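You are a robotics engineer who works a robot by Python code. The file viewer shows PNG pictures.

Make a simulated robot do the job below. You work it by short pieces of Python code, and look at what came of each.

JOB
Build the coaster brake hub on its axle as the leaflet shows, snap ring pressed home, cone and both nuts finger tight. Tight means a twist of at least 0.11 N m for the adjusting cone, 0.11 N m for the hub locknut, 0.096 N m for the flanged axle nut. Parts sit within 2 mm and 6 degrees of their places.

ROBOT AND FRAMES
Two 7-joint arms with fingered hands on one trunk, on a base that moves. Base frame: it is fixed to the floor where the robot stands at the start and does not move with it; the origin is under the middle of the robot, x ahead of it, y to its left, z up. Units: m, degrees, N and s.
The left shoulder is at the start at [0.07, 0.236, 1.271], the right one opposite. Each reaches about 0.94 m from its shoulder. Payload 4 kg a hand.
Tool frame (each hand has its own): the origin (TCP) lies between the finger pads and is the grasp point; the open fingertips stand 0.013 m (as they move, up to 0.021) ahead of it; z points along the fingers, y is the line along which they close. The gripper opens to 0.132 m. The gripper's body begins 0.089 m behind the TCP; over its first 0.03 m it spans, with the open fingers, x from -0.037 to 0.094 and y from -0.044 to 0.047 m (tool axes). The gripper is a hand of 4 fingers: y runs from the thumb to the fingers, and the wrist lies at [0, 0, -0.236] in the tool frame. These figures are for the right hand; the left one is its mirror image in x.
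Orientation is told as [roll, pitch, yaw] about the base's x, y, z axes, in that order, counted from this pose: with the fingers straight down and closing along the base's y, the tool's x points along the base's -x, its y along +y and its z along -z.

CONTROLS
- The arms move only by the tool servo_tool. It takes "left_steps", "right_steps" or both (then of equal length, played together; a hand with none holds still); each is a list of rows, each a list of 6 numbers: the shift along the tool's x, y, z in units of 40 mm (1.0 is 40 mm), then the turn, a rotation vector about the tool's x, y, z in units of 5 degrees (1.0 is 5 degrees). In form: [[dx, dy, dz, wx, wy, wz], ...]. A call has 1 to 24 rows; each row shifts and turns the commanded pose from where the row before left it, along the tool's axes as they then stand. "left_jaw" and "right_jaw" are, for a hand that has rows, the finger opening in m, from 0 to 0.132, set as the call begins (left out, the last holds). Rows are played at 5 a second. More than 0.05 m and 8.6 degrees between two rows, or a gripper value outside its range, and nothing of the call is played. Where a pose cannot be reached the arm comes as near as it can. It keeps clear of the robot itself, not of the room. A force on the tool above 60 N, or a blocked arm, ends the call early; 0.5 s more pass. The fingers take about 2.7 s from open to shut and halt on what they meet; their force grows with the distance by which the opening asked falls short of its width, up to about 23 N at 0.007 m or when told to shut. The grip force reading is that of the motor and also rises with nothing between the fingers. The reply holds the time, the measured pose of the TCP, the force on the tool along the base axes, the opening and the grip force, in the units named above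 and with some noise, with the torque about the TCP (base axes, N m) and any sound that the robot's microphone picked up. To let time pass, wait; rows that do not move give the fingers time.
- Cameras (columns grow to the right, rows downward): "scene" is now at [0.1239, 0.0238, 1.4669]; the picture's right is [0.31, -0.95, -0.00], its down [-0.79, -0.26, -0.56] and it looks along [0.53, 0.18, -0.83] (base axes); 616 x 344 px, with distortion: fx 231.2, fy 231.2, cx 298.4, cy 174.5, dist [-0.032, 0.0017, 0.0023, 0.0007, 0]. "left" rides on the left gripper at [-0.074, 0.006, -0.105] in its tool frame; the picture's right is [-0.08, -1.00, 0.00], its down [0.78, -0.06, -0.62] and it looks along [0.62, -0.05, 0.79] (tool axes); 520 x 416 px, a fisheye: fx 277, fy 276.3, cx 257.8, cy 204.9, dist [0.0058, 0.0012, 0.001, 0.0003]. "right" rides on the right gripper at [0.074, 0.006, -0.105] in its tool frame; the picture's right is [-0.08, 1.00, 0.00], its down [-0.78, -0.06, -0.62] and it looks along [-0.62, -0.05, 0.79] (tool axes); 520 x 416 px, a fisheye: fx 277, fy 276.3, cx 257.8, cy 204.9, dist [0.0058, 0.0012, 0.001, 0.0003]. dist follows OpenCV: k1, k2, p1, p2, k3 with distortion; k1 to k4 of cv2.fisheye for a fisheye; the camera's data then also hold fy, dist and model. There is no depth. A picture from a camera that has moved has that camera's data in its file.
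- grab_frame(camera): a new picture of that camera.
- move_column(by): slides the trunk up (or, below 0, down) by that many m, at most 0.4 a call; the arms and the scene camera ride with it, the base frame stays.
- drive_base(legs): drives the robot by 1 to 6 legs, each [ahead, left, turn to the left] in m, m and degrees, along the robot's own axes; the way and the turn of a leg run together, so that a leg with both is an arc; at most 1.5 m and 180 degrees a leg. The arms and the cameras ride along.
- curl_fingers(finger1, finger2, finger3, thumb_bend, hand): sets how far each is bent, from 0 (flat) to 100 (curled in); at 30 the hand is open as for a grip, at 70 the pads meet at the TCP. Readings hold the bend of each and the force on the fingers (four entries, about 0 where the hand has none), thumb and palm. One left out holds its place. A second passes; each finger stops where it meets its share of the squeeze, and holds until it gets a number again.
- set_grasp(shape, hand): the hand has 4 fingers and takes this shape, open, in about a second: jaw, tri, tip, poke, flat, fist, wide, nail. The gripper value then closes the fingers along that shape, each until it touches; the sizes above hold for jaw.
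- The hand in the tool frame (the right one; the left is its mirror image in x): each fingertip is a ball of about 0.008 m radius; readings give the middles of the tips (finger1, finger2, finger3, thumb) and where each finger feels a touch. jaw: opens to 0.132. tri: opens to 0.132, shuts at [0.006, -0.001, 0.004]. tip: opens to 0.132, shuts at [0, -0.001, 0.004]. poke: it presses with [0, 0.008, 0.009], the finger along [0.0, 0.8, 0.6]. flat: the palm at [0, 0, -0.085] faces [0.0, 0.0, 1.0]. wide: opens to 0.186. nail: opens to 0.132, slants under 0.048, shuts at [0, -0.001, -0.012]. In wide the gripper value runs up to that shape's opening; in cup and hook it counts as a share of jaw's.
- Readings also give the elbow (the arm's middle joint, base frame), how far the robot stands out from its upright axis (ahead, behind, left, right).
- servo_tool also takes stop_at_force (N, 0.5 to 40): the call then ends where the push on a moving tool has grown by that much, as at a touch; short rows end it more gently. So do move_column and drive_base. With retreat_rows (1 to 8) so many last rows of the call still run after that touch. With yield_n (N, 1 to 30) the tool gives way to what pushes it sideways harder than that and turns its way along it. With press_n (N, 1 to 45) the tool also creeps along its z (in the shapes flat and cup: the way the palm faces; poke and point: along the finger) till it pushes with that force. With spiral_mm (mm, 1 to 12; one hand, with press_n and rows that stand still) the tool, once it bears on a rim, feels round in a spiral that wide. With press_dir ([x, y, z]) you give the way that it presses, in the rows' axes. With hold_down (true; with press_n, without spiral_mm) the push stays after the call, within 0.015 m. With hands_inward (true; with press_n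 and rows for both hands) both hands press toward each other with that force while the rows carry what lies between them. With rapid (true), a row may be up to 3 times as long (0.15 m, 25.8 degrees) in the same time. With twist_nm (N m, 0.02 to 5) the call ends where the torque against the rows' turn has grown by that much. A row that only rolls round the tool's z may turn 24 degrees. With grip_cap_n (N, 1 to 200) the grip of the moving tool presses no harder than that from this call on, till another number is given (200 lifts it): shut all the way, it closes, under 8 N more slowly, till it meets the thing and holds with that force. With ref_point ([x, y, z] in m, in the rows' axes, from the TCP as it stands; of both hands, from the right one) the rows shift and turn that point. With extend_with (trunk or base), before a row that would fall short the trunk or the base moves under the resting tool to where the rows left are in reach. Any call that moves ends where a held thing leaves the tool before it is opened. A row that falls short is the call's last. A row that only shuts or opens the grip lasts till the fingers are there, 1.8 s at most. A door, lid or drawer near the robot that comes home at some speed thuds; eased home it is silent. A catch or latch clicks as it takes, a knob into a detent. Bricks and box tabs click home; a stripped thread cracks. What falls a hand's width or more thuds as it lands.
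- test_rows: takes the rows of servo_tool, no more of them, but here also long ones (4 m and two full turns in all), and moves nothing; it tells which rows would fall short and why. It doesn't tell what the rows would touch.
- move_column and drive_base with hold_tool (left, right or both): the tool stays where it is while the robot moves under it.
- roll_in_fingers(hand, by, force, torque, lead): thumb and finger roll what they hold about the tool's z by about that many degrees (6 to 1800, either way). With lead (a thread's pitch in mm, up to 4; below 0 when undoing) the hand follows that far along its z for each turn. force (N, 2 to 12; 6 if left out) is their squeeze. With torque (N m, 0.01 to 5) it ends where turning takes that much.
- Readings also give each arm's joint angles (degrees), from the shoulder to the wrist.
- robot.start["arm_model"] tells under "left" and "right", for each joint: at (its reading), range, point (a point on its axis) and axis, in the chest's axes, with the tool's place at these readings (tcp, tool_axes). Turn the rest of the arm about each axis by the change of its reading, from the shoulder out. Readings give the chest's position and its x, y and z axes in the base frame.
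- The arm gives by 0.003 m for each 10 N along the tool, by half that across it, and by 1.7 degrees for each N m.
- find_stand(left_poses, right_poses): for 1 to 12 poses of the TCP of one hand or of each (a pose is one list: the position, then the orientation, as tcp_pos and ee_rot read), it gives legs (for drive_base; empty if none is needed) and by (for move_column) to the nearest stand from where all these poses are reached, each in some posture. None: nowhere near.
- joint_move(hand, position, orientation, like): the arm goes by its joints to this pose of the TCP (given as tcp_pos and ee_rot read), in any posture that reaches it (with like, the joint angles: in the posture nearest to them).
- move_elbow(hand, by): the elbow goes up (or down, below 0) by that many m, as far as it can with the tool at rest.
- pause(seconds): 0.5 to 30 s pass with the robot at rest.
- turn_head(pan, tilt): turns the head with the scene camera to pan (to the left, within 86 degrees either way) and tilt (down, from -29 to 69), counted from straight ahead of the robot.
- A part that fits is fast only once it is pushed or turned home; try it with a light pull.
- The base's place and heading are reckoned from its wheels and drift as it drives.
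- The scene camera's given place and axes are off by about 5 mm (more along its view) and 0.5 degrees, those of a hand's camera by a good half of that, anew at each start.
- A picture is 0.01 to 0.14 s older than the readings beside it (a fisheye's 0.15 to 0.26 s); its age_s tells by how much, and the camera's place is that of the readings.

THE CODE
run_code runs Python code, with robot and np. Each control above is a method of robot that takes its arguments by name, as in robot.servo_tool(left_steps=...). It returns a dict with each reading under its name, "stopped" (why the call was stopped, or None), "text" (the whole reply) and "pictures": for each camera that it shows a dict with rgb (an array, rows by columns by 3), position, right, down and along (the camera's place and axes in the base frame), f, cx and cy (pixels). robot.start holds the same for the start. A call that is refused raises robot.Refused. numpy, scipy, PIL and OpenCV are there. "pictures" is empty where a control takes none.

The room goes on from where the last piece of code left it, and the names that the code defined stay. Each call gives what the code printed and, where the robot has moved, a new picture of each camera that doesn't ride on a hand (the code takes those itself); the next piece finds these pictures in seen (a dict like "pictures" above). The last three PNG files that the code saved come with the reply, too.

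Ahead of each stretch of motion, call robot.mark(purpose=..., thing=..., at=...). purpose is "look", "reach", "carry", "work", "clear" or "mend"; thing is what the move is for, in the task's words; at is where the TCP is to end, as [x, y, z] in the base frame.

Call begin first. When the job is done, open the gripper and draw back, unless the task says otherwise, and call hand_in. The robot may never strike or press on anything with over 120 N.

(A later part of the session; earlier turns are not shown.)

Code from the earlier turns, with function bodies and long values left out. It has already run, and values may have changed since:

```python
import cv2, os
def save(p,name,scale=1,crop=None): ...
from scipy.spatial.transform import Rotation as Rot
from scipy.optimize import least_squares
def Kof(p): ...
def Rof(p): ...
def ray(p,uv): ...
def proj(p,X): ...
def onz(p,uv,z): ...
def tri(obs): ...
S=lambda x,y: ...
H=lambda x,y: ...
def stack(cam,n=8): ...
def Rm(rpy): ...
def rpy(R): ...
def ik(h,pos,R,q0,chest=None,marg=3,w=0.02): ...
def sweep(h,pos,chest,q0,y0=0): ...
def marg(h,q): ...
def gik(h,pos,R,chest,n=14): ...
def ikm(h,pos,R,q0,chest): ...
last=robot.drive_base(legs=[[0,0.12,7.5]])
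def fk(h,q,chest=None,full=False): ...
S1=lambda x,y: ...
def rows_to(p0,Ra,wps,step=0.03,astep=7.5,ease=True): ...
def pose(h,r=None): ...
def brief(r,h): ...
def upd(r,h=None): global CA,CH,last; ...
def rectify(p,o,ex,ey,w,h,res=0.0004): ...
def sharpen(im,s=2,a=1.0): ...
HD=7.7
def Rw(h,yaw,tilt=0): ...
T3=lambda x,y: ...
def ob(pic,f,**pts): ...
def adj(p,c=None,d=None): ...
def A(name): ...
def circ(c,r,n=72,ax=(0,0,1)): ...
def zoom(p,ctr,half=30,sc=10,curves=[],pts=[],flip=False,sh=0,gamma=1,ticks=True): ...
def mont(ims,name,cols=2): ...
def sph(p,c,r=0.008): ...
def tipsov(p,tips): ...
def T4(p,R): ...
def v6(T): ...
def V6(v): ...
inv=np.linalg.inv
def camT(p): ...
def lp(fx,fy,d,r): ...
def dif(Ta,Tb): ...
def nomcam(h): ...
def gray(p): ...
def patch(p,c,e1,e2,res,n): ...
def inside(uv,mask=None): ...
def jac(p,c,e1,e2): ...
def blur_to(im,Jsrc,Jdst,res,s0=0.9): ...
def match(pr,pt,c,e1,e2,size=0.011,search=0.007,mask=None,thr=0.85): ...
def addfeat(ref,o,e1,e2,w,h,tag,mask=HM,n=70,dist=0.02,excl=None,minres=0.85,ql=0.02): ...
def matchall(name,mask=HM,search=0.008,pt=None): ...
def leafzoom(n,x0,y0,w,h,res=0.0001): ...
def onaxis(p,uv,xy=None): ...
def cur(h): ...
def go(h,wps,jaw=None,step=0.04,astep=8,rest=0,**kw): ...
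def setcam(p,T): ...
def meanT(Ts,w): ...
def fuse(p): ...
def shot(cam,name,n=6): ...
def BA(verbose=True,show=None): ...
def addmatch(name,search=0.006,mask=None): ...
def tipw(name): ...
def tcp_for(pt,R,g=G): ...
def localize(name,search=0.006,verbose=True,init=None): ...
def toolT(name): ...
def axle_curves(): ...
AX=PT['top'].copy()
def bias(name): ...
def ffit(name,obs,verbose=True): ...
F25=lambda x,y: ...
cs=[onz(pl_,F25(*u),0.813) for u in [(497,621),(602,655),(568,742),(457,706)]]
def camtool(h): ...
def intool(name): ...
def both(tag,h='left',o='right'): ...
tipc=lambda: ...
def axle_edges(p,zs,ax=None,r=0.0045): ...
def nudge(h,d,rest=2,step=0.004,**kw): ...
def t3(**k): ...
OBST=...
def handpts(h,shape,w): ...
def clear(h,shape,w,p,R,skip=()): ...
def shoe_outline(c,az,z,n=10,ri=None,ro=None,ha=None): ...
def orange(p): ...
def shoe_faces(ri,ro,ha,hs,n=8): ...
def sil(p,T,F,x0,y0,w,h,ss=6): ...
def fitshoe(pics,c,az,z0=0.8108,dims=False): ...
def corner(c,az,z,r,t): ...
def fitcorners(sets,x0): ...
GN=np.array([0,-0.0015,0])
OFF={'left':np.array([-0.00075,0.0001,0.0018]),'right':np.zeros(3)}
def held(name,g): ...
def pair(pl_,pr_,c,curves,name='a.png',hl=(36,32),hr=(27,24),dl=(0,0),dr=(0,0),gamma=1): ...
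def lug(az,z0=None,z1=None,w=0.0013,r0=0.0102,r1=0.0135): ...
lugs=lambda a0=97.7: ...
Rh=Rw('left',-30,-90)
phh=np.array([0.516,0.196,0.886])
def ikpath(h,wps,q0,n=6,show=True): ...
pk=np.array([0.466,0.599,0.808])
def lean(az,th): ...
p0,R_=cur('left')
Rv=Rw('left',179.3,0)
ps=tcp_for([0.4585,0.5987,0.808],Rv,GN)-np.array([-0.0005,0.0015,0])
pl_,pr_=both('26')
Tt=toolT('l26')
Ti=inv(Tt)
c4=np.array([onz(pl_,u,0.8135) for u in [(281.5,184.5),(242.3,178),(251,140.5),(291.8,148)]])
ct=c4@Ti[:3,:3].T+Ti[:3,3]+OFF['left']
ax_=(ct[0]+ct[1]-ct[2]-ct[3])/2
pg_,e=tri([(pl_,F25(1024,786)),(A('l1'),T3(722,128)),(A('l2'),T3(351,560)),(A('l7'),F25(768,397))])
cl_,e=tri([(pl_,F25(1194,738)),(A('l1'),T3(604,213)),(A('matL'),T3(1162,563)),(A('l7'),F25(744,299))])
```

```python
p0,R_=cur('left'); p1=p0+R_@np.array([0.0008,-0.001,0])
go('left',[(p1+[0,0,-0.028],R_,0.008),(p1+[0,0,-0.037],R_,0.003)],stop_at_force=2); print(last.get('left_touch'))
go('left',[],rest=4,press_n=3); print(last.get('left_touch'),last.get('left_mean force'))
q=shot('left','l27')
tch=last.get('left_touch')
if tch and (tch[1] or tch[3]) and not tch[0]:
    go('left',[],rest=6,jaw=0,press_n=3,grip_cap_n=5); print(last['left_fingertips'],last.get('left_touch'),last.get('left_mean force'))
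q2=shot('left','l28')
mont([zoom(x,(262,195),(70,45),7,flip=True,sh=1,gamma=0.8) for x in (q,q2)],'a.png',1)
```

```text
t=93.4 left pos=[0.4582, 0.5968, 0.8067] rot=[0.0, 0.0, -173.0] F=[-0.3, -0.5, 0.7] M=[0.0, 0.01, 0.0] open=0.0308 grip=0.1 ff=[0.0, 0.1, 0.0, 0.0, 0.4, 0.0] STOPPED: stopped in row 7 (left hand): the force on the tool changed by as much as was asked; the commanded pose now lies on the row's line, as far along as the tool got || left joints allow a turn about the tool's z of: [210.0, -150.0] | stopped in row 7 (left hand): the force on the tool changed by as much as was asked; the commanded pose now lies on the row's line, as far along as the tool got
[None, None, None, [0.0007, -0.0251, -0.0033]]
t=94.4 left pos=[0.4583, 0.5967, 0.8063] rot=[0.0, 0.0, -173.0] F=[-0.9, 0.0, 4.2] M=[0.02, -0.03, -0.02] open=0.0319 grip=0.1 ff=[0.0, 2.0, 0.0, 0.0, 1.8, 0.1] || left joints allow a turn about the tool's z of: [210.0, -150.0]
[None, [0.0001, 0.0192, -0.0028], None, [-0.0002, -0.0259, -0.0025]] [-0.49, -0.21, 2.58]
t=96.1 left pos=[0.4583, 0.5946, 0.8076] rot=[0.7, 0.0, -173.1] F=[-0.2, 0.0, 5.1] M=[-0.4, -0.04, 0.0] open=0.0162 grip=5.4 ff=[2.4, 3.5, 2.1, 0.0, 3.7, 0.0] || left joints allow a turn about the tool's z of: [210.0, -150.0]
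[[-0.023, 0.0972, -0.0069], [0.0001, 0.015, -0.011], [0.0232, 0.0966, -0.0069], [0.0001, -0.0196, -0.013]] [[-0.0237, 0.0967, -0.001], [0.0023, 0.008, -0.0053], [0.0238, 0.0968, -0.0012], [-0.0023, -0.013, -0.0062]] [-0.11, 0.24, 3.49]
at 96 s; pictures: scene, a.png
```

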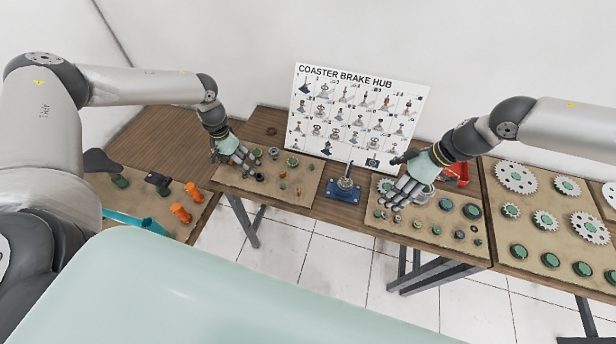

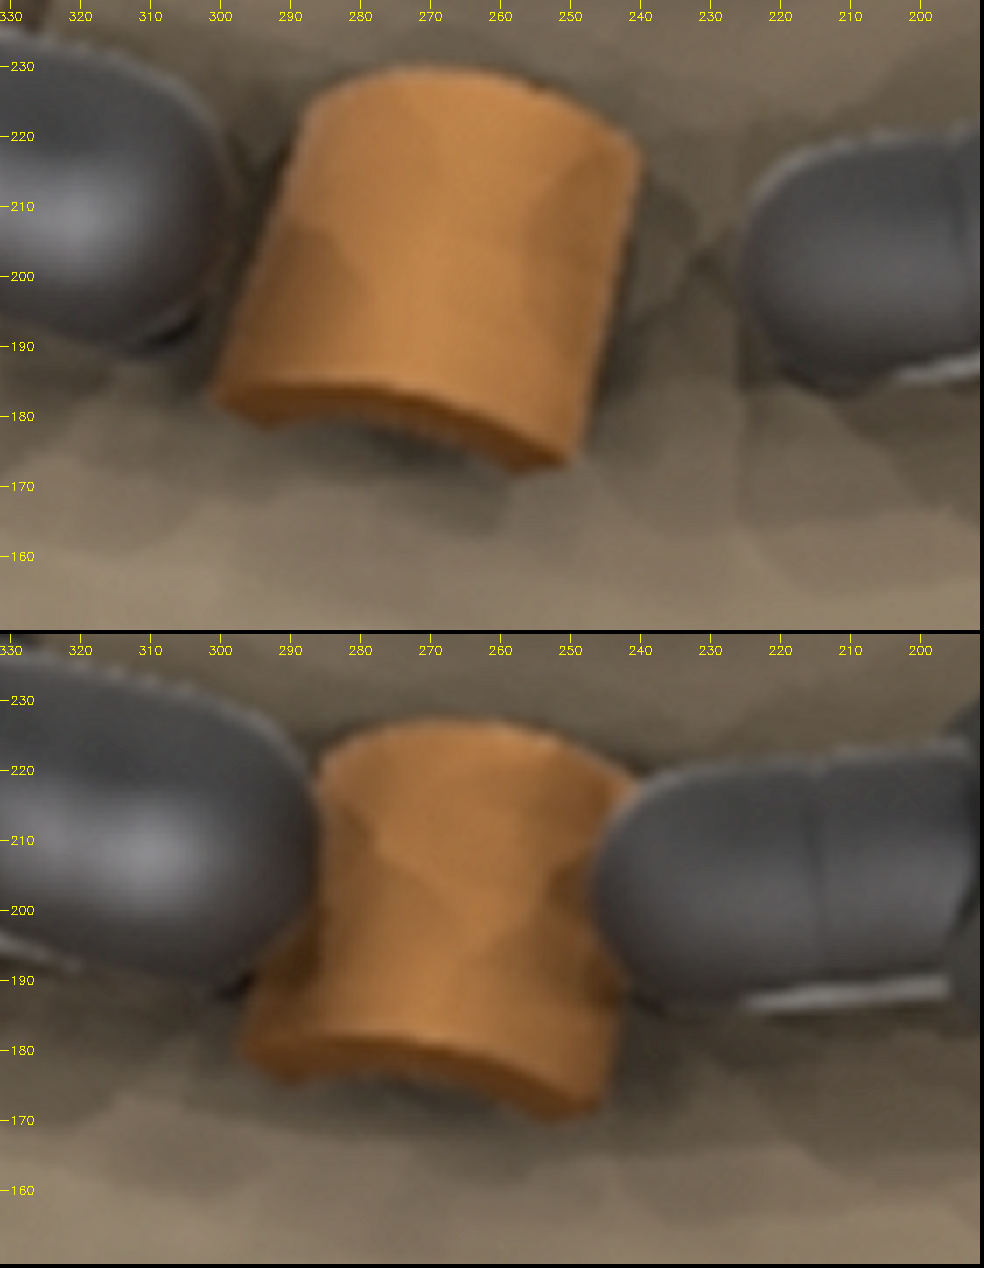

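```python
robot.mark(purpose='carry',thing='first brake shoe',at=list(map(float,phh)))
p0,R_=pose('left')
go('left',[(p0+[0,0,0.012],Rv,0.004),(p0+[0,0,0.036],Rv,0.008)],rest=1); print(last['left_fingertips'],last.get('left_touch'))
q=shot('left','l29')
mont([zoom(q,(262,195),(60,40),9,flip=True,sh=1,gamma=0.8)],'a.png',1)
p0,R_=cur('left')
wpC=[(p0+[0,-0.02,0.06],Rw('left',190)),((0.47,0.45,0.95),lean(150,35)@Rw('left',235)),((0.48,0.3,0.94),lean(150,70)@Rw('left',295)),(phh+[-0.01,0.005,0.03],Rh)]
rows=rows_to(p0,R_,wpC,0.04,8); print(len(rows))
print(robot.test_rows(left_steps=rows_to(p0,R_,wpC,0.06,12))['text'])
```

```text
t=97.7 left pos=[0.4575, 0.5973, 0.84] rot=[-0.7, -0.2, -172.7] F=[0.5, 1.0, -0.2] M=[0.02, -0.01, 0.01] open=0.0159 grip=5.1 ff=[0.1, 3.8, 0.0, 0.1, 3.8, 0.0] || left joints allow a turn about the tool's z of: [210.0, -140.0]
   read-cmd [-0.8  2.7 -3.6  0.7  0.3  0.3]
[[-0.0235, 0.0922, -0.0033], [0.0001, 0.015, -0.011], [0.0234, 0.0924, -0.0037], [-0.0007, -0.0185, -0.0138]] [None, [0.0018, 0.0091, -0.0047], None, [-0.003, -0.0124, -0.0052]]
25
every row is in reach
left fingertips at the last pose, as now bent (base frame): [[0.54, 0.288, 0.932], [0.503, 0.219, 0.908], [0.54, 0.289, 0.886], [0.489, 0.19, 0.908]]
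at 98 s; pictures: scene, a.png
```

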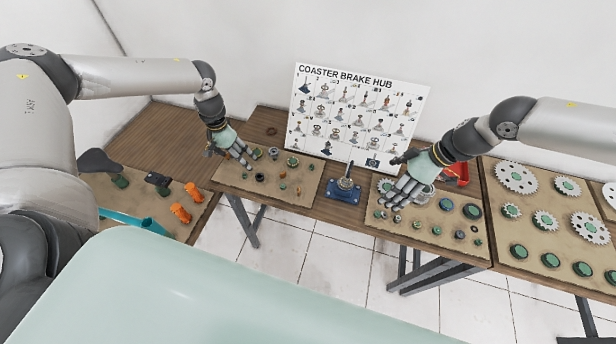

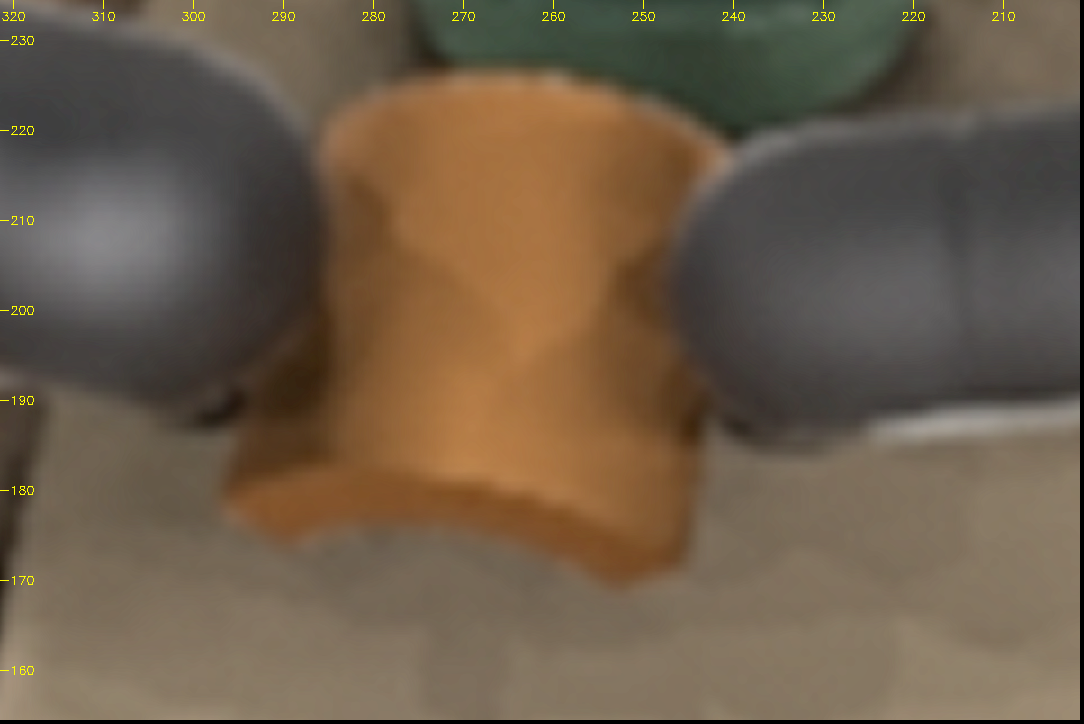

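```python
Rh2=Rh@Rot.from_euler('z',-5,degrees=True).as_matrix()
wpC=[(p0+[0,-0.02,0.06],Rw('left',190)),((0.47,0.45,0.95),lean(150,35)@Rw('left',235)),((0.48,0.3,0.94),lean(150,70)@Rw('left',295)),(phh+[-0.008,0.006,0.03],Rh2)]
print(len(rows_to(p0,R_,wpC,0.045,8.5)))
go('left',wpC,step=0.045,astep=8.5,rest=2); print(last['left_joint angles'],last['left_elbow'],last.get('left_touch'))
pl_,pr_=both('30'); print(bias('l30'))
mont([cv2.resize(x['rgb'],None,fx=1.7,fy=1.7,interpolation=cv2.INTER_CUBIC)[::s_,::s_] for x,s_ in ((pl_,1),(pr_,-1))],'b.png')
```

```text
24
t=103.0 left pos=[0.5103, 0.2028, 0.9078] rot=[-87.1, -85.6, 64.8] F=[1.3, -0.1, -0.5] M=[0.02, -0.01, 0.02] open=0.0139 grip=5.0 ff=[0.1, 5.1, 0.0, 0.1, 4.9, 0.0] || left joints allow a turn about the tool's z of: [310.0, -40.0]
t=104.3 left pos=[0.5096, 0.2041, 0.9089] rot=[-86.0, -85.6, 63.8] F=[0.0, 0.6, -0.6] M=[0.0, 0.03, -0.01] open=0.0139 grip=5.6 ff=[0.0, 5.3, 0.0, 0.1, 4.9, 0.0] || left joints allow a turn about the tool's z of: [310.0, -40.0]
   read-cmd [ 1.6  2.1 -7.1  0.7  0.1  0.1]
[40.4, 37.0, -109.4, 107.2, 64.6, -16.5, 130.5] [0.1907, 0.5694, 1.0374] [None, [0.001, 0.0079, -0.0039], None, [-0.002, -0.0125, -0.0039]]
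l30 31 [ 3.66  0.22  0.56  0.27 -0.01 -0.19] +- [0.13 0.27 0.34 0.03 0.09 0.07] med 0.08
r30 22 [ 0.28 -0.36 -0.06  0.05 -0.04  0.05] +- [0.16 0.15 0.26 0.05 0.06 0.05] med 0.03
[ 0.0043  0.0011 -0.0026]
at 104 s; pictures: scene, b.png
```

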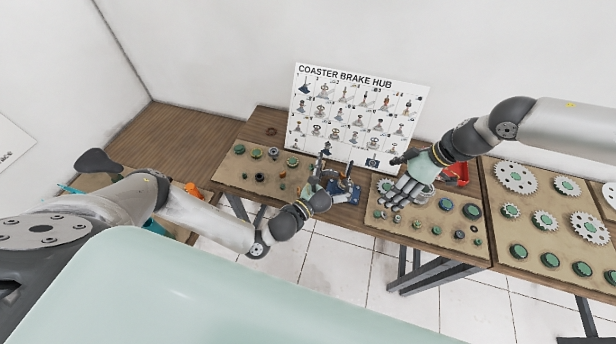

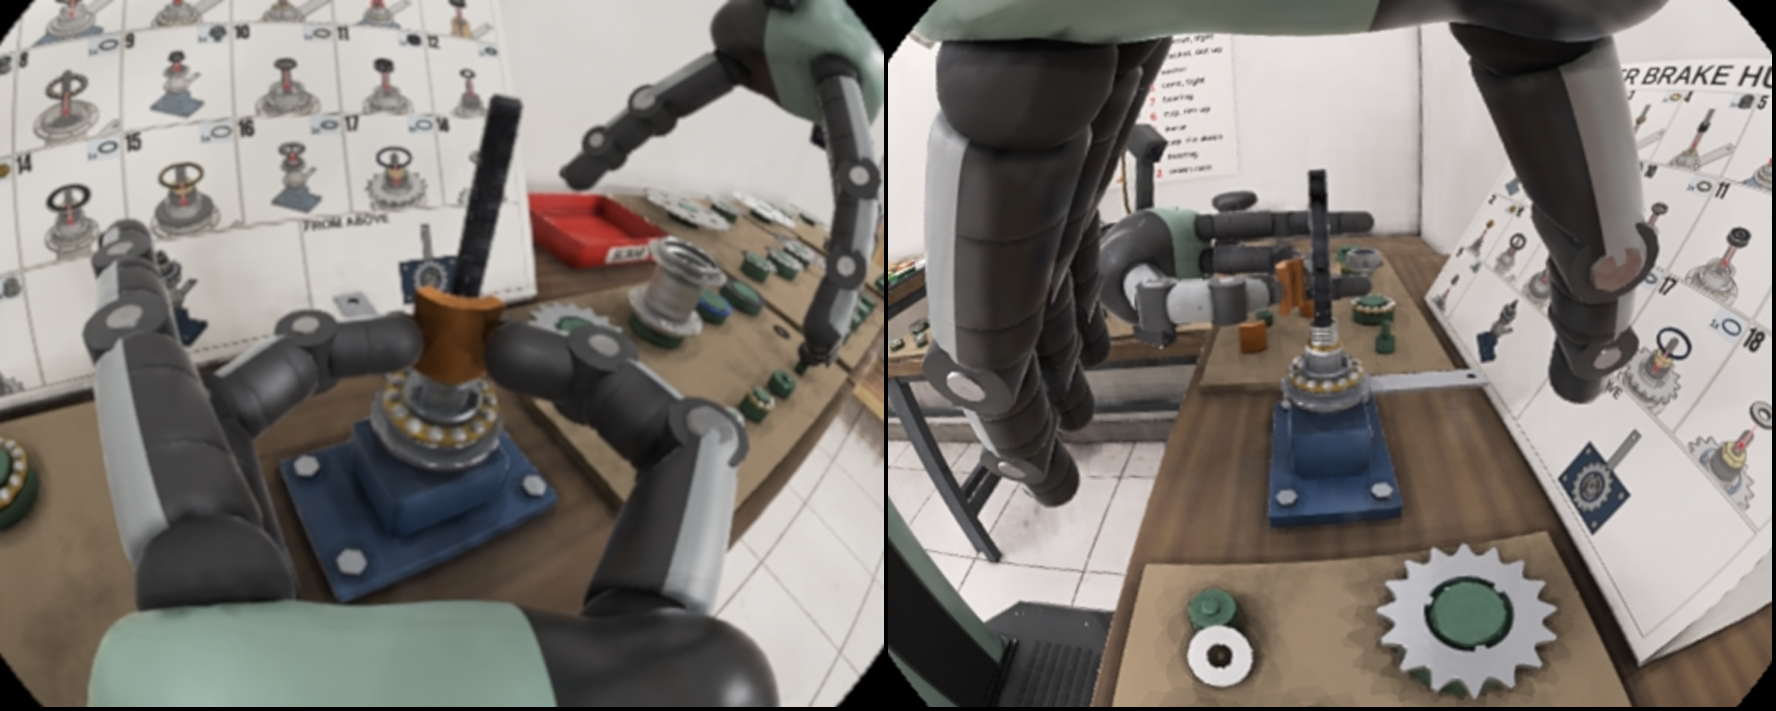

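```python
c=held('l30',[0.002,-0.002,-0.006])
pair(pl_,pr_,c,[],hl=(36,36),hr=(22,22),gamma=0.85)
```

```text
at 104 s; pictures: a.png
```

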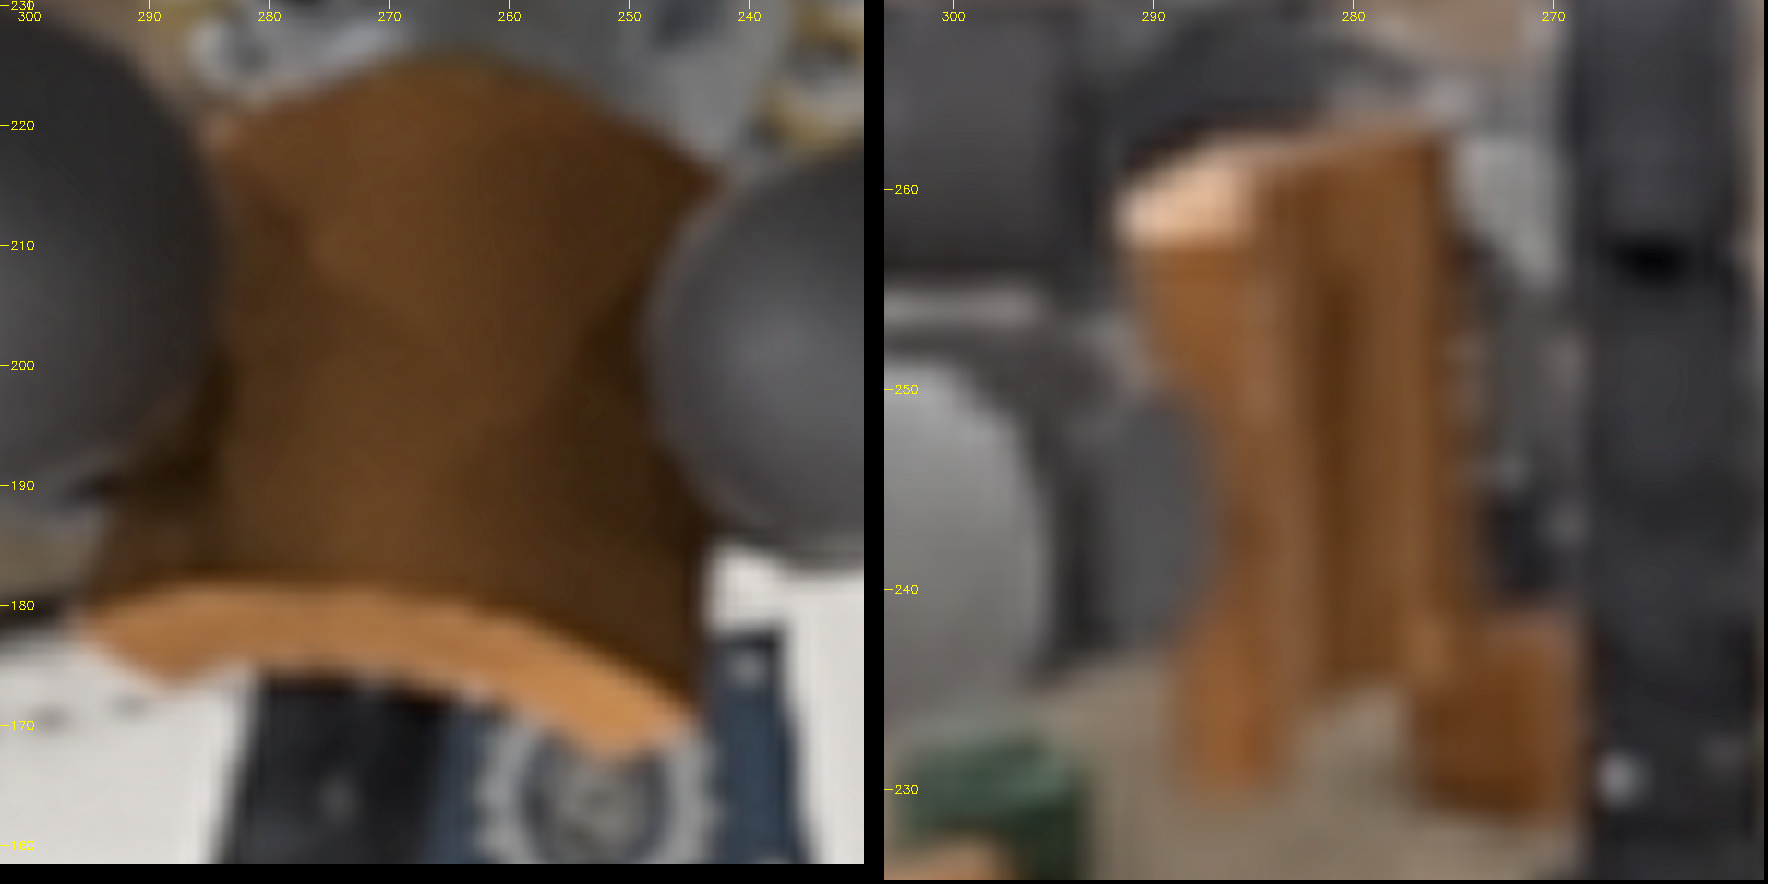

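```python
def spt(r,t,z): return np.array([r*np.cos(np.radians(t)),r*np.sin(np.radians(t)),z])
def shoe_feat(dim):
    ri,ro,ha,hs=dim; F={}
    for zn,z in (('t',hs),('b',0)):
        for rn,r in (('i',ri),('o',ro)):
            F[zn+rn]=np.array([spt(r,t,z) for t in np.linspace(-ha,ha,120)]); F[zn+rn+'+']=F[zn+rn][-1:]; F[zn+rn+'-']=F[zn+rn][:1]
    for s in '+-':
        for rn in 'io': F['v'+rn+s]=np.linspace(F['b'+rn+s][0],F['t'+rn+s][0],120)
    return F
DIM=np.array([0.0106,0.0147,51.5,0.0260])
def curvedist(cv_,uv):
    d=cv_-uv; i=int(np.clip(np.argmin((d**2).sum(1)),1,len(cv_)-2)); t=cv_[i+1]-cv_[i-1]; t/=np.linalg.norm(t); return d[i,0]*t[1]-d[i,1]*t[0]
def fit6(obs,T0,dims=False,prior=(5,5,5,10,10,10)):
    piv=T4([0.011,0,0.013],np.eye(3))
    def mk(x): return T0@piv@V6(x[:6])@inv(piv),(DIM+x[6:]*[1e-3,1e-3,1,1e-3] if dims else DIM)
    def f(x):
        T,dm=mk(x); F=shoe_feat(dm); r=[]
        for p,lst in obs:
            for k,uv in lst:
                u=proj(p,F[k]@T[:3,:3].T+T[:3,3])
                r+=list(u[0]-uv) if len(u)==1 else [curvedist(u,np.array(uv))]
        return np.r_[np.array(r)/0.5,x[:6]/np.array(prior),x[6:]/[.4,.4,2,.5] if dims else []]
    s=least_squares(f,np.zeros(10 if dims else 6),loss='soft_l1',diff_step=None,x_scale=1.0); T,dm=mk(s.x)
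    print('fit',s.x.round(2),'rms px',(s.fun[:-(10 if dims else 6)].std()*.5).round(2),'sd',np.sqrt(np.diag(inv(s.jac.T@s.jac)))[:6].round(2)); return T,dm
def shoe_wire(T,dm=None):
    F=shoe_feat(DIM if dm is None else dm); P_=np.concatenate([F[k][::7] for k in F if len(F[k])>1]); return P_@T[:3,:3].T+T[:3,3]
Rz=lambda a:Rot.from_euler('z',a,degrees=True).as_matrix()
T0=T4(c-Rz(157.7)@[0.0095,0,0.013],Rz(157.7))
Ts,dm=fit6([(pl_,[('to+',(296,178.7)),('ti+',(288,172.7)),('ti-',(252.3,167.3)),('to-',(244,170.3)),('bo+',(285.3,218.3)),('bo-',(241.3,215.5)),('to',(283,181.7)),('to',(270,180.7)),('to',(257,177.3)),('ti',(275,174.7)),('ti',(263,172.7)),('bo',(265,225.7)),('bo',(275,223.3)),('bo',(252,221.7))]),
 (pr_,[('to+',(288.5,257.2)),('ti+',(285,257.5)),('ti-',(275.5,263.0)),('bi+',(283.3,230)),('vi-',(274.3,245)),('bi',(280,235)),('to',(287,262.3))])],T0,dims=True)
print(Ts,dm,'up',Ts[:3,2],'az',np.degrees(np.arctan2(Ts[1,0],Ts[0,0])))
pair(pl_,pr_,c,[shoe_wire(Ts,dm)],hl=(36,36),hr=(22,22),gamma=0.85)
```

```text
fit [ 0.49 -0.26 -0.63  1.71  0.99 -0.73 -0.18  0.1  -0.47 -0.29] rms px 0.75 sd [0.37 0.16 0.29 0.62 0.93 1.46]
[[-0.9203 -0.3912 -0.0044  0.5144]
 [ 0.3909 -0.9198  0.0342  0.1996]
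 [-0.0174  0.0297  0.9994  0.8981]
 [ 0.      0.      0.      1.    ]] [ 0.0104  0.0148 51.0309  0.0257] up [-0.0044  0.0342  0.9994] az 156.98850356583006
at 104 s; pictures: a.png
```

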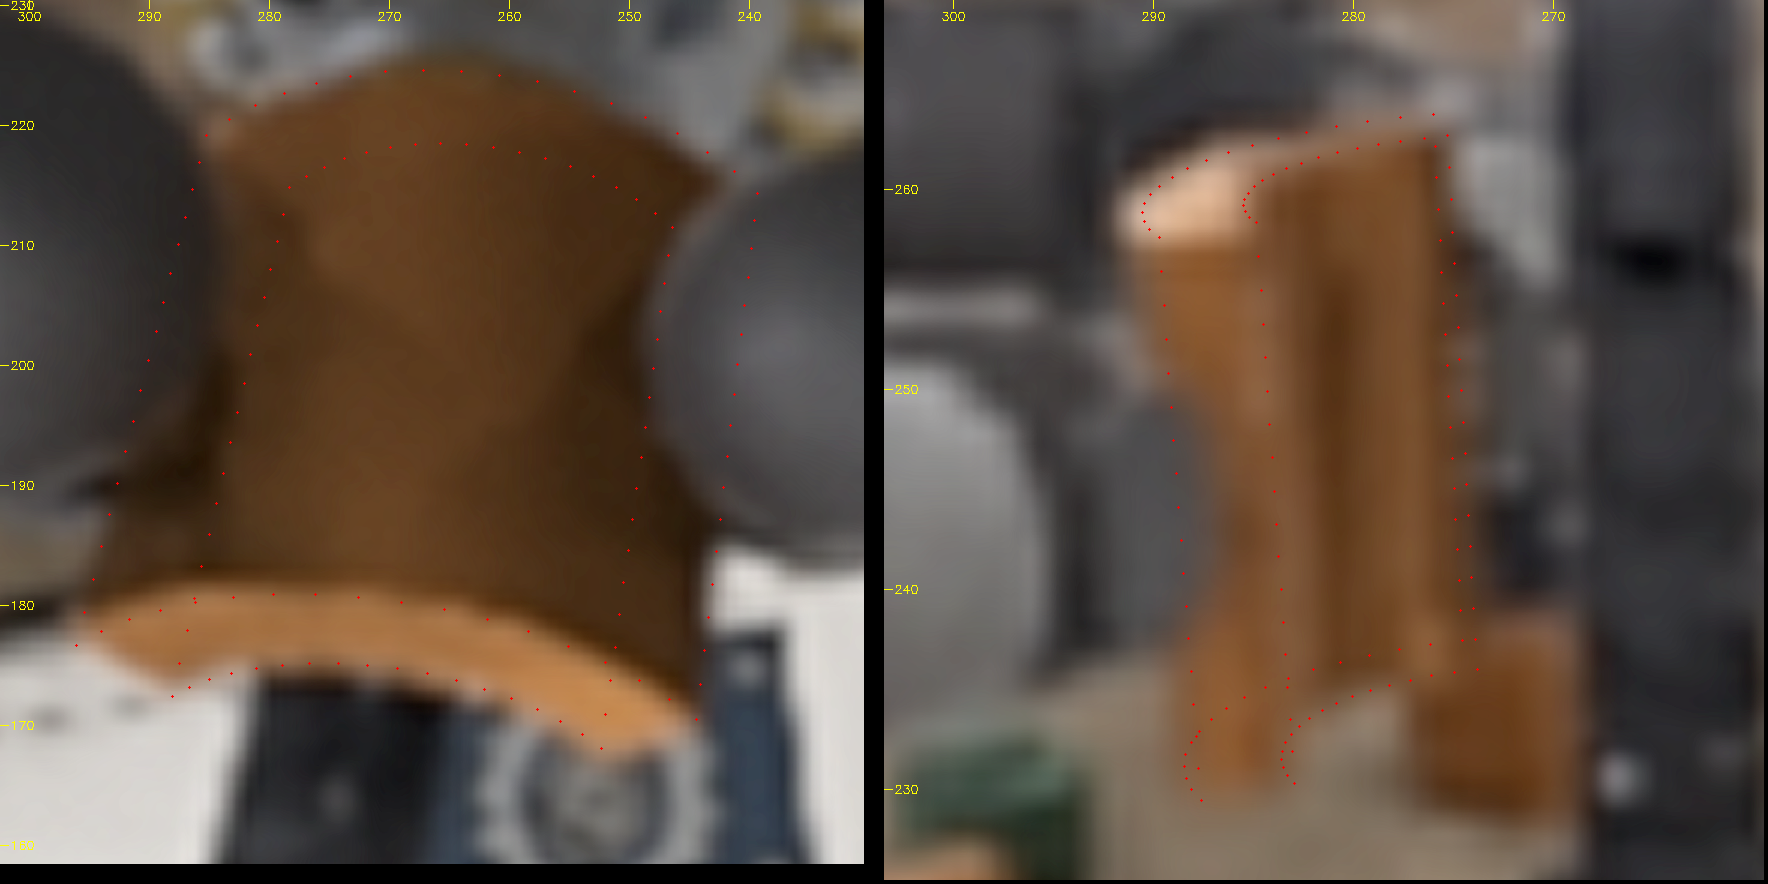

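```python
DIM=np.array([0.0105,0.0147,51.2,0.0258]); ZL=0.8693
def slotT(az,out=0,up=0): return T4(np.r_[AX[:2],ZL+up]+Rz(az)@[out,0,0],Rz(az))
G_sh=inv(toolT('l30'))@Ts
def moveobj(h,Tnow,Ttgt,via=None,**kw):
    C=T4(*cur(h)); D=Ttgt@inv(Tnow); piv=Tnow[:3,3]
    Tn=D@C; wp=[(Tn[:3,3]+v,Tn[:3,:3],0.008) for v in (via or [])]+[(Tn[:3,3],Tn[:3,:3],kw.pop('step',0.004))]
    return go(h,wp,**kw)
moveobj('left',Ts,slotT(157.7,0.002,0.003),via=[np.array([-0.001,0.0005,0.012])],rest=2)
pl_,pr_=both('31'); Ts=toolT('l31')@G_sh; print(inv(slotT(157.7))@Ts, last.get('left_touch'))
cv_=[shoe_wire(Ts),lugs(),circ(np.r_[AX[:2],ZL],0.0135,50)]
pair(pl_,pr_,Ts[:3,3]+[-0.007,0.003,0.011],cv_,hl=(40,40),hr=(24,24),gamma=0.85)
```

```text
t=106.0 left pos=[0.5167, 0.1973, 0.8835] rot=[-63.5, -87.0, 42.3] F=[-0.3, 0.0, -0.5] M=[0.02, 0.02, 0.01] open=0.0139 grip=5.0 ff=[0.0, 5.7, 0.0, 0.1, 5.8, 0.0] || left joints allow a turn about the tool's z of: [310.0, -50.0]
   read-cmd [ 2.3  1.9 -6.8  0.7  0.1  0.3]
l31 24 [ 4.1  -0.04  0.47  0.18  0.01 -0.02] +- [0.15 0.31 0.34 0.04 0.1  0.09] med 0.10
r31 22 [ 0.29 -0.37 -0.08  0.05 -0.04  0.04] +- [0.16 0.15 0.26 0.05 0.06 0.05] med 0.03
[[ 1.     -0.0044 -0.      0.0011]
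 [ 0.0044  1.     -0.0021  0.0003]
 [ 0.0001  0.0021  1.      0.0031]
 [ 0.      0.      0.      1.    ]] [None, [0.0022, 0.009, -0.0043], None, [-0.0017, -0.013, -0.0042]]
at 106 s; pictures: scene, a.png
```

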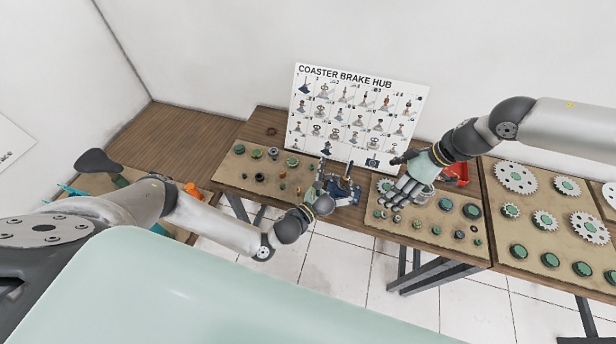

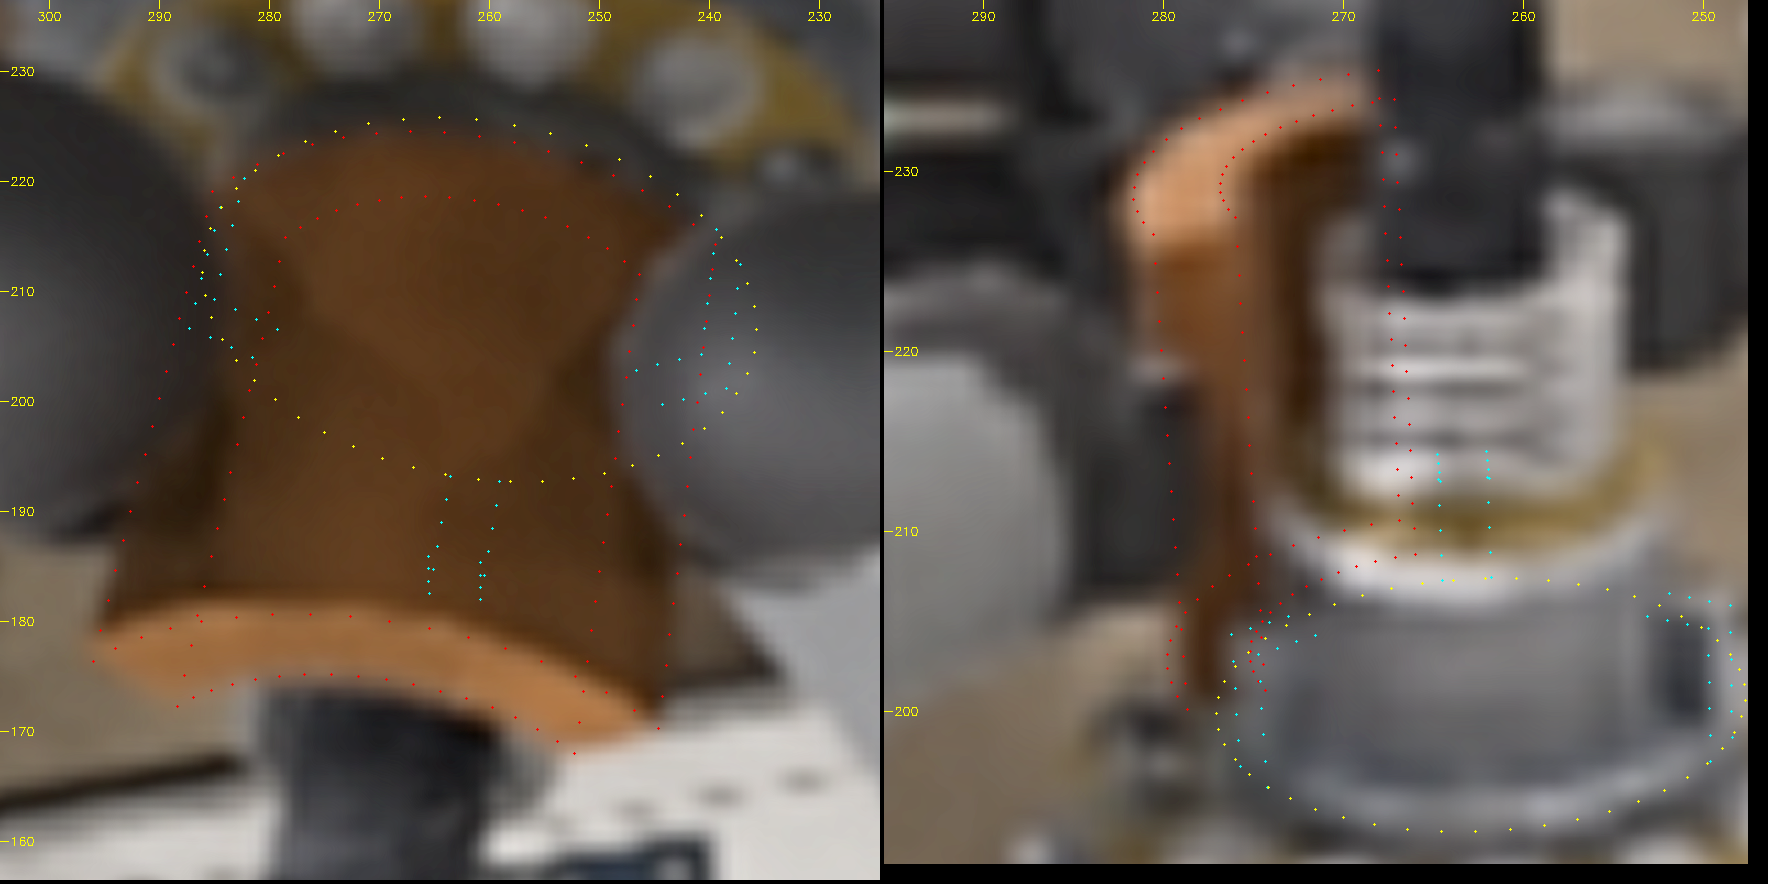

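```python
p0,R_=cur('left'); d=Rz(157.7)@np.array([-0.0013,-0.0003,0])
go('left',[(p0+d+[0,0,-0.0012],R_,0.001),(p0+d+[0,0,-0.0036],R_,0.0008)],rest=2,stop_at_force=2)
pl_,pr_=both('32'); Ts=toolT('l32')@G_sh; print(v6(inv(slotT(157.7))@Ts).round(1), last.get('left_touch'),last.get('left_mean force'))
pair(pl_,pr_,Ts[:3,3]+[-0.007,0.003,0.011],[shoe_wire(Ts)],hl=(40,40),hr=(24,24),gamma=0.85)
```

```text
t=107.3 left pos=[0.5184, 0.1962, 0.8815] rot=[-62.4, -86.8, 41.3] F=[-0.9, 1.6, 0.1] M=[-0.04, 0.01, 0.0] open=0.0144 grip=5.0 ff=[0.0, 6.3, 0.1, 0.0, 6.7, 0.1] STOPPED: stopped in row 4 (left hand): the force on the tool changed by as much as was asked; the commanded pose now lies on the row's line, as far along as the tool got || left joints allow a turn about the tool's z of: [310.0, -50.0] | stopped in row 4 (left hand): the force on the tool changed by as much as was asked; the commanded pose now lies on the row's line, as far along as the tool got
l32 25 [ 2.12 -1.01  4.26 -0.06 -0.25 -0.2 ] +- [0.16 0.36 0.41 0.04 0.12 0.11] med 0.12
r32 22 [ 0.19 -0.3  -0.03  0.05 -0.05  0.05] +- [0.16 0.15 0.26 0.05 0.06 0.05] med 0.03
[ 0.1  0.6  1.3  0.  -0.   0.4] [None, [-0.0003, 0.0078, -0.0051], None, [-0.0007, -0.0132, -0.0043]] None
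at 107 s; pictures: scene, a.png
```

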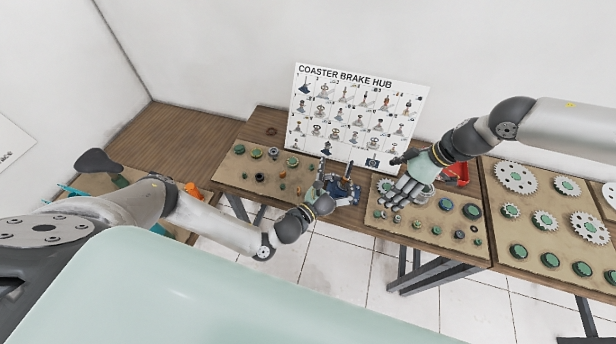

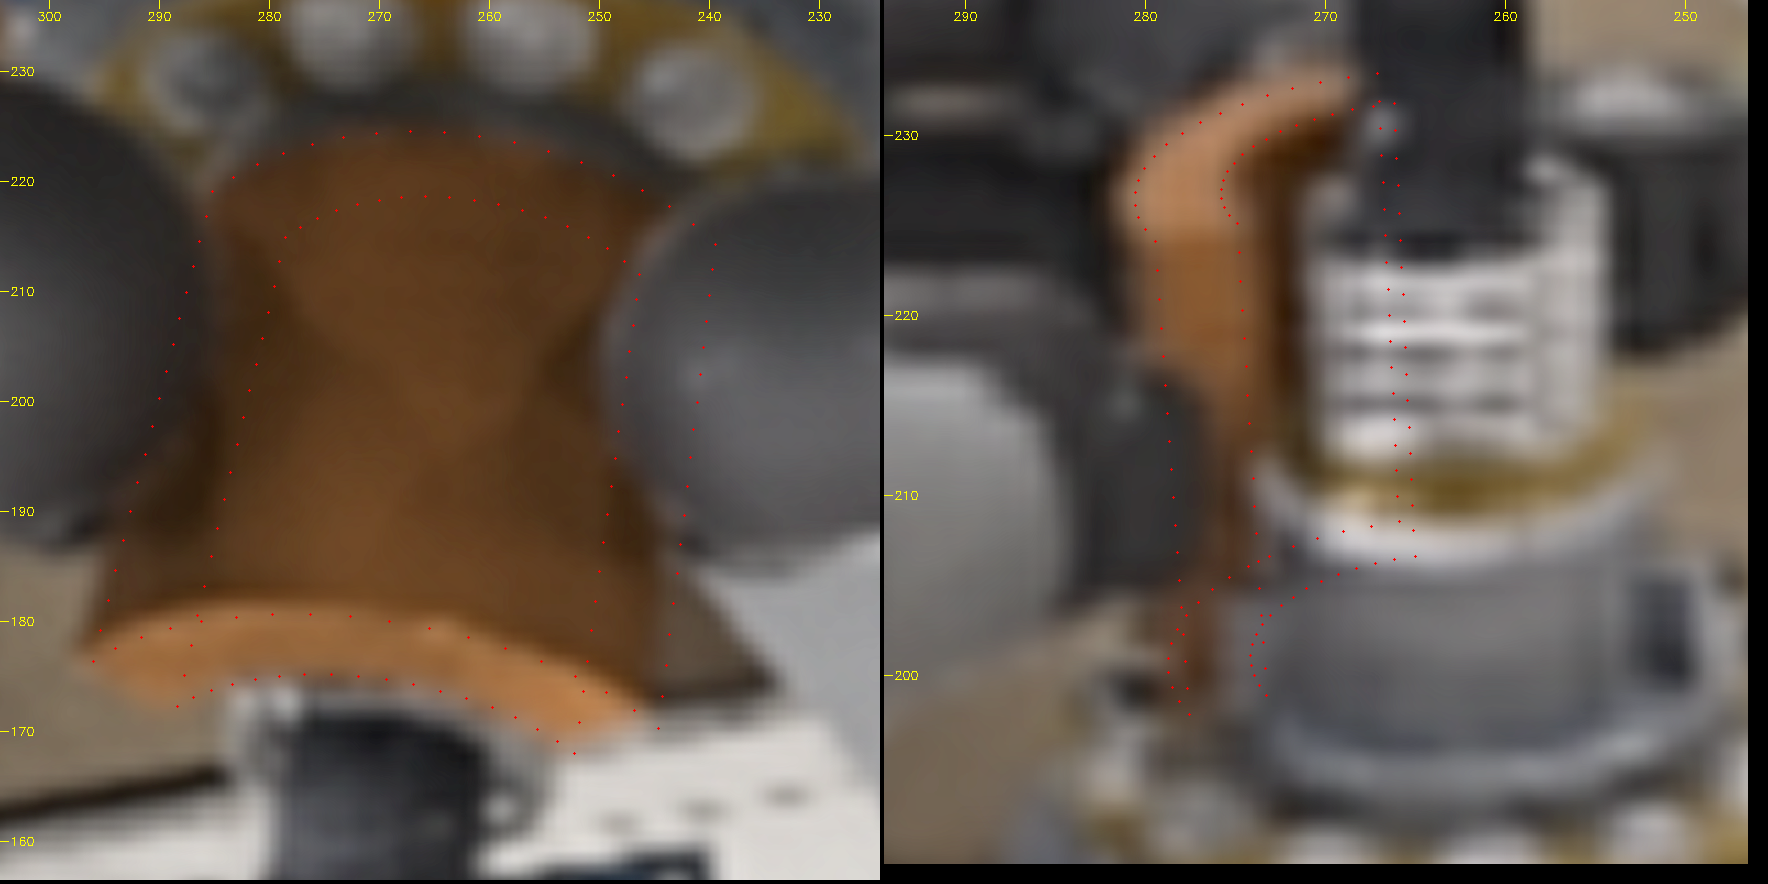

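```python
p0,R_=cur('left')
go('left',[(p0+[0,0,-0.0016],R_,0.0006)],rest=2,stop_at_force=2)
pl_,pr_=both('33'); Ts=toolT('l33')@G_sh; print(v6(inv(slotT(157.7))@Ts).round(1), last.get('left_touch'),last.get('left_mean force'))
pair(pl_,pr_,Ts[:3,3]+[-0.007,0.003,0.011],[shoe_wire(slotT(157.7))],hl=(40,40),hr=(24,24),gamma=0.85)
```

```text
t=108.3 left pos=[0.5182, 0.196, 0.8815] rot=[-62.6, -87.0, 41.4] F=[-0.5, 2.1, 0.3] M=[0.01, 0.0, 0.01] open=0.0145 grip=5.4 ff=[0.0, 6.6, 0.0, 0.1, 6.4, 0.1] STOPPED: stopped in row 2 (left hand): the force on the tool changed by as much as was asked; the commanded pose now lies on the row's line, as far along as the tool got || left joints allow a turn about the tool's z of: [310.0, -50.0] | stopped in row 2 (left hand): the force on the tool changed by as much as was asked; the commanded pose now lies on the row's line, as far along as the tool got
l33 25 [ 2.12 -0.96  4.14 -0.15 -0.17 -0.14] +- [0.16 0.36 0.41 0.04 0.13 0.11] med 0.12
r33 22 [ 0.26 -0.27 -0.    0.05 -0.06  0.04] +- [0.16 0.15 0.26 0.05 0.06 0.05] med 0.04
[0.2 0.8 1.2 0.  0.  0.3] [None, [-0.0004, 0.0076, -0.0051], None, [-0.0006, -0.0128, -0.0039]] None
at 108 s; pictures: scene, a.png
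```

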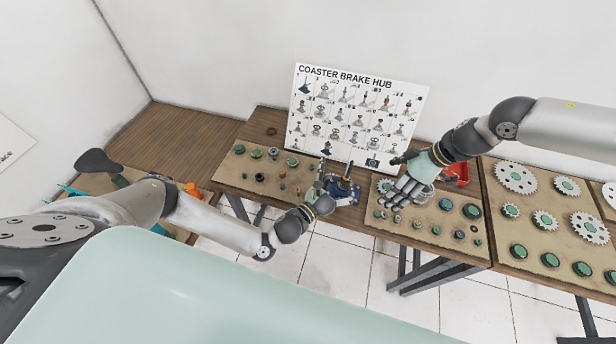

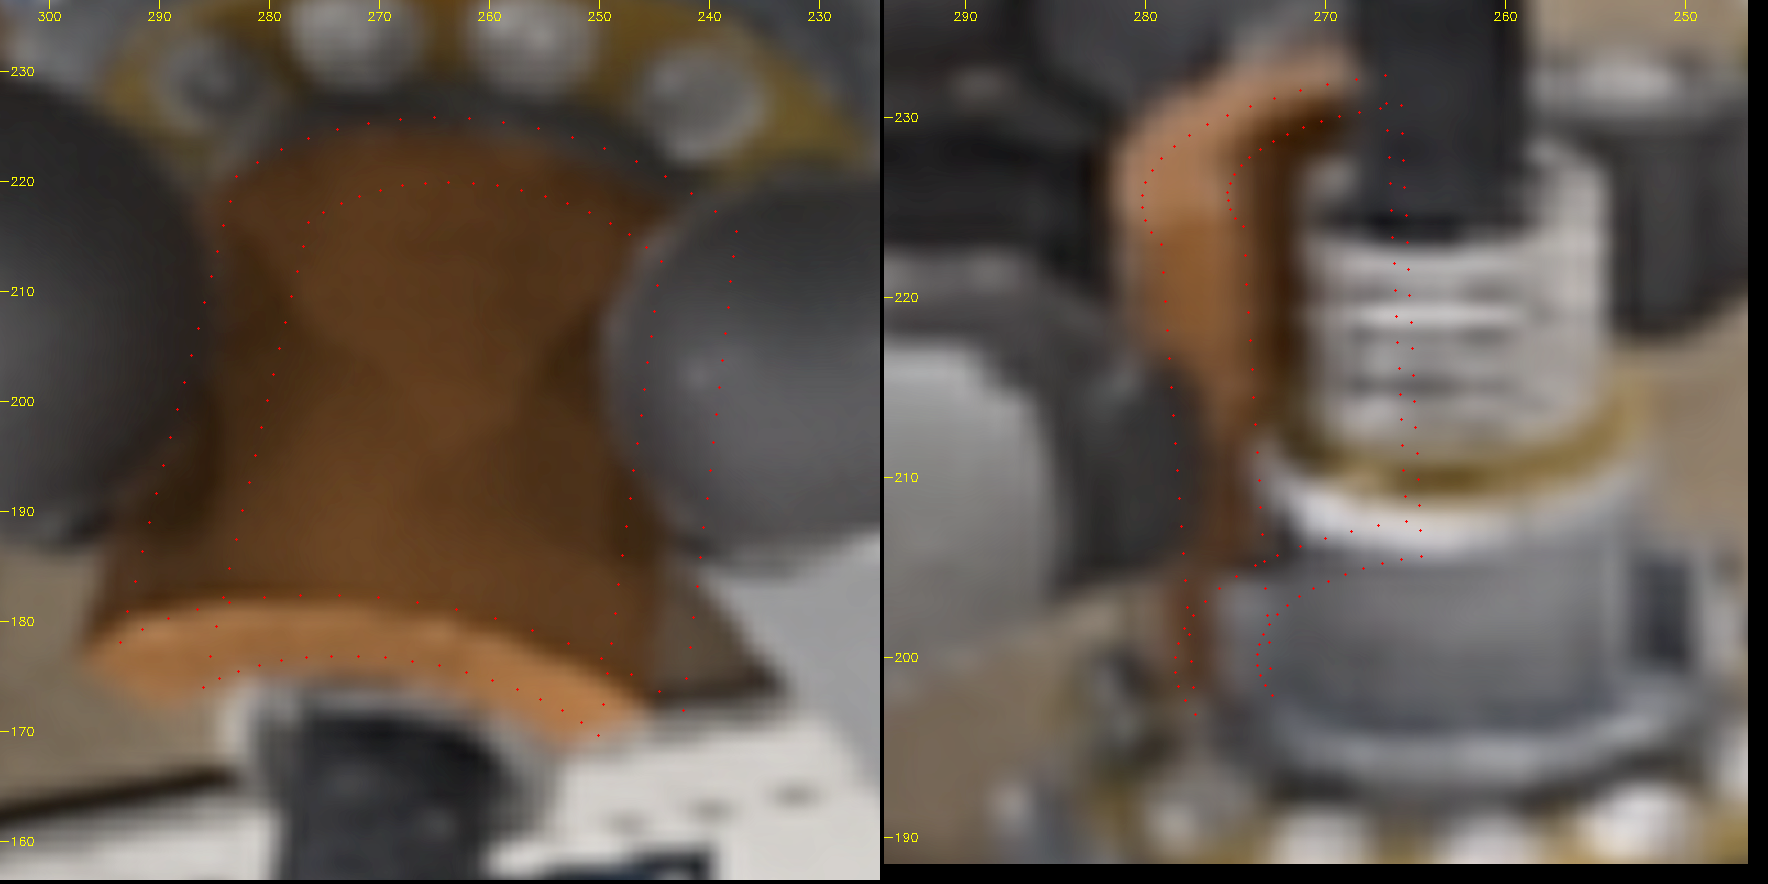

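```python
nudge('left',Rz(157.7)@np.array([0.0,-0.0011,-0.0011]),rest=3,step=0.0008)
pl_,pr_=both('34'); Ts=toolT('l34')@G_sh; print(v6(inv(slotT(157.7))@Ts).round(1), last.get('left_touch'),last.get('left_mean force'))
pair(pl_,pr_,Ts[:3,3]+[-0.007,0.003,0.011],[shoe_wire(slotT(157.7))],hl=(40,40),hr=(24,24),gamma=0.85)
```

```text
t=109.4 left pos=[0.5182, 0.1962, 0.8814] rot=[-64.1, -86.9, 42.7] F=[0.2, -0.4, 2.5] M=[0.01, 0.0, -0.03] open=0.0144 grip=5.5 ff=[0.0, 5.8, 0.0, 0.1, 7.0, 0.0] || left joints allow a turn about the tool's z of: [310.0, -50.0]
   read-cmd [-0.4 -0.8  1.  -0.1  0.  -0.2]
l34 25 [ 1.76 -1.38  4.61 -0.16 -0.31 -0.1 ] +- [0.15 0.31 0.34 0.04 0.1  0.09] med 0.10
r34 22 [ 0.35 -0.44 -0.1   0.06 -0.05  0.03] +- [0.16 0.15 0.26 0.05 0.06 0.05] med 0.03
[ 0.2  0.6  0.9 -0.   0.2  0.3] [None, [-0.0004, 0.0082, -0.0052], None, [-0.0001, -0.0126, -0.0034]] [-0.13, -0.09, 2.31]
at 109 s; pictures: scene, a.png
```

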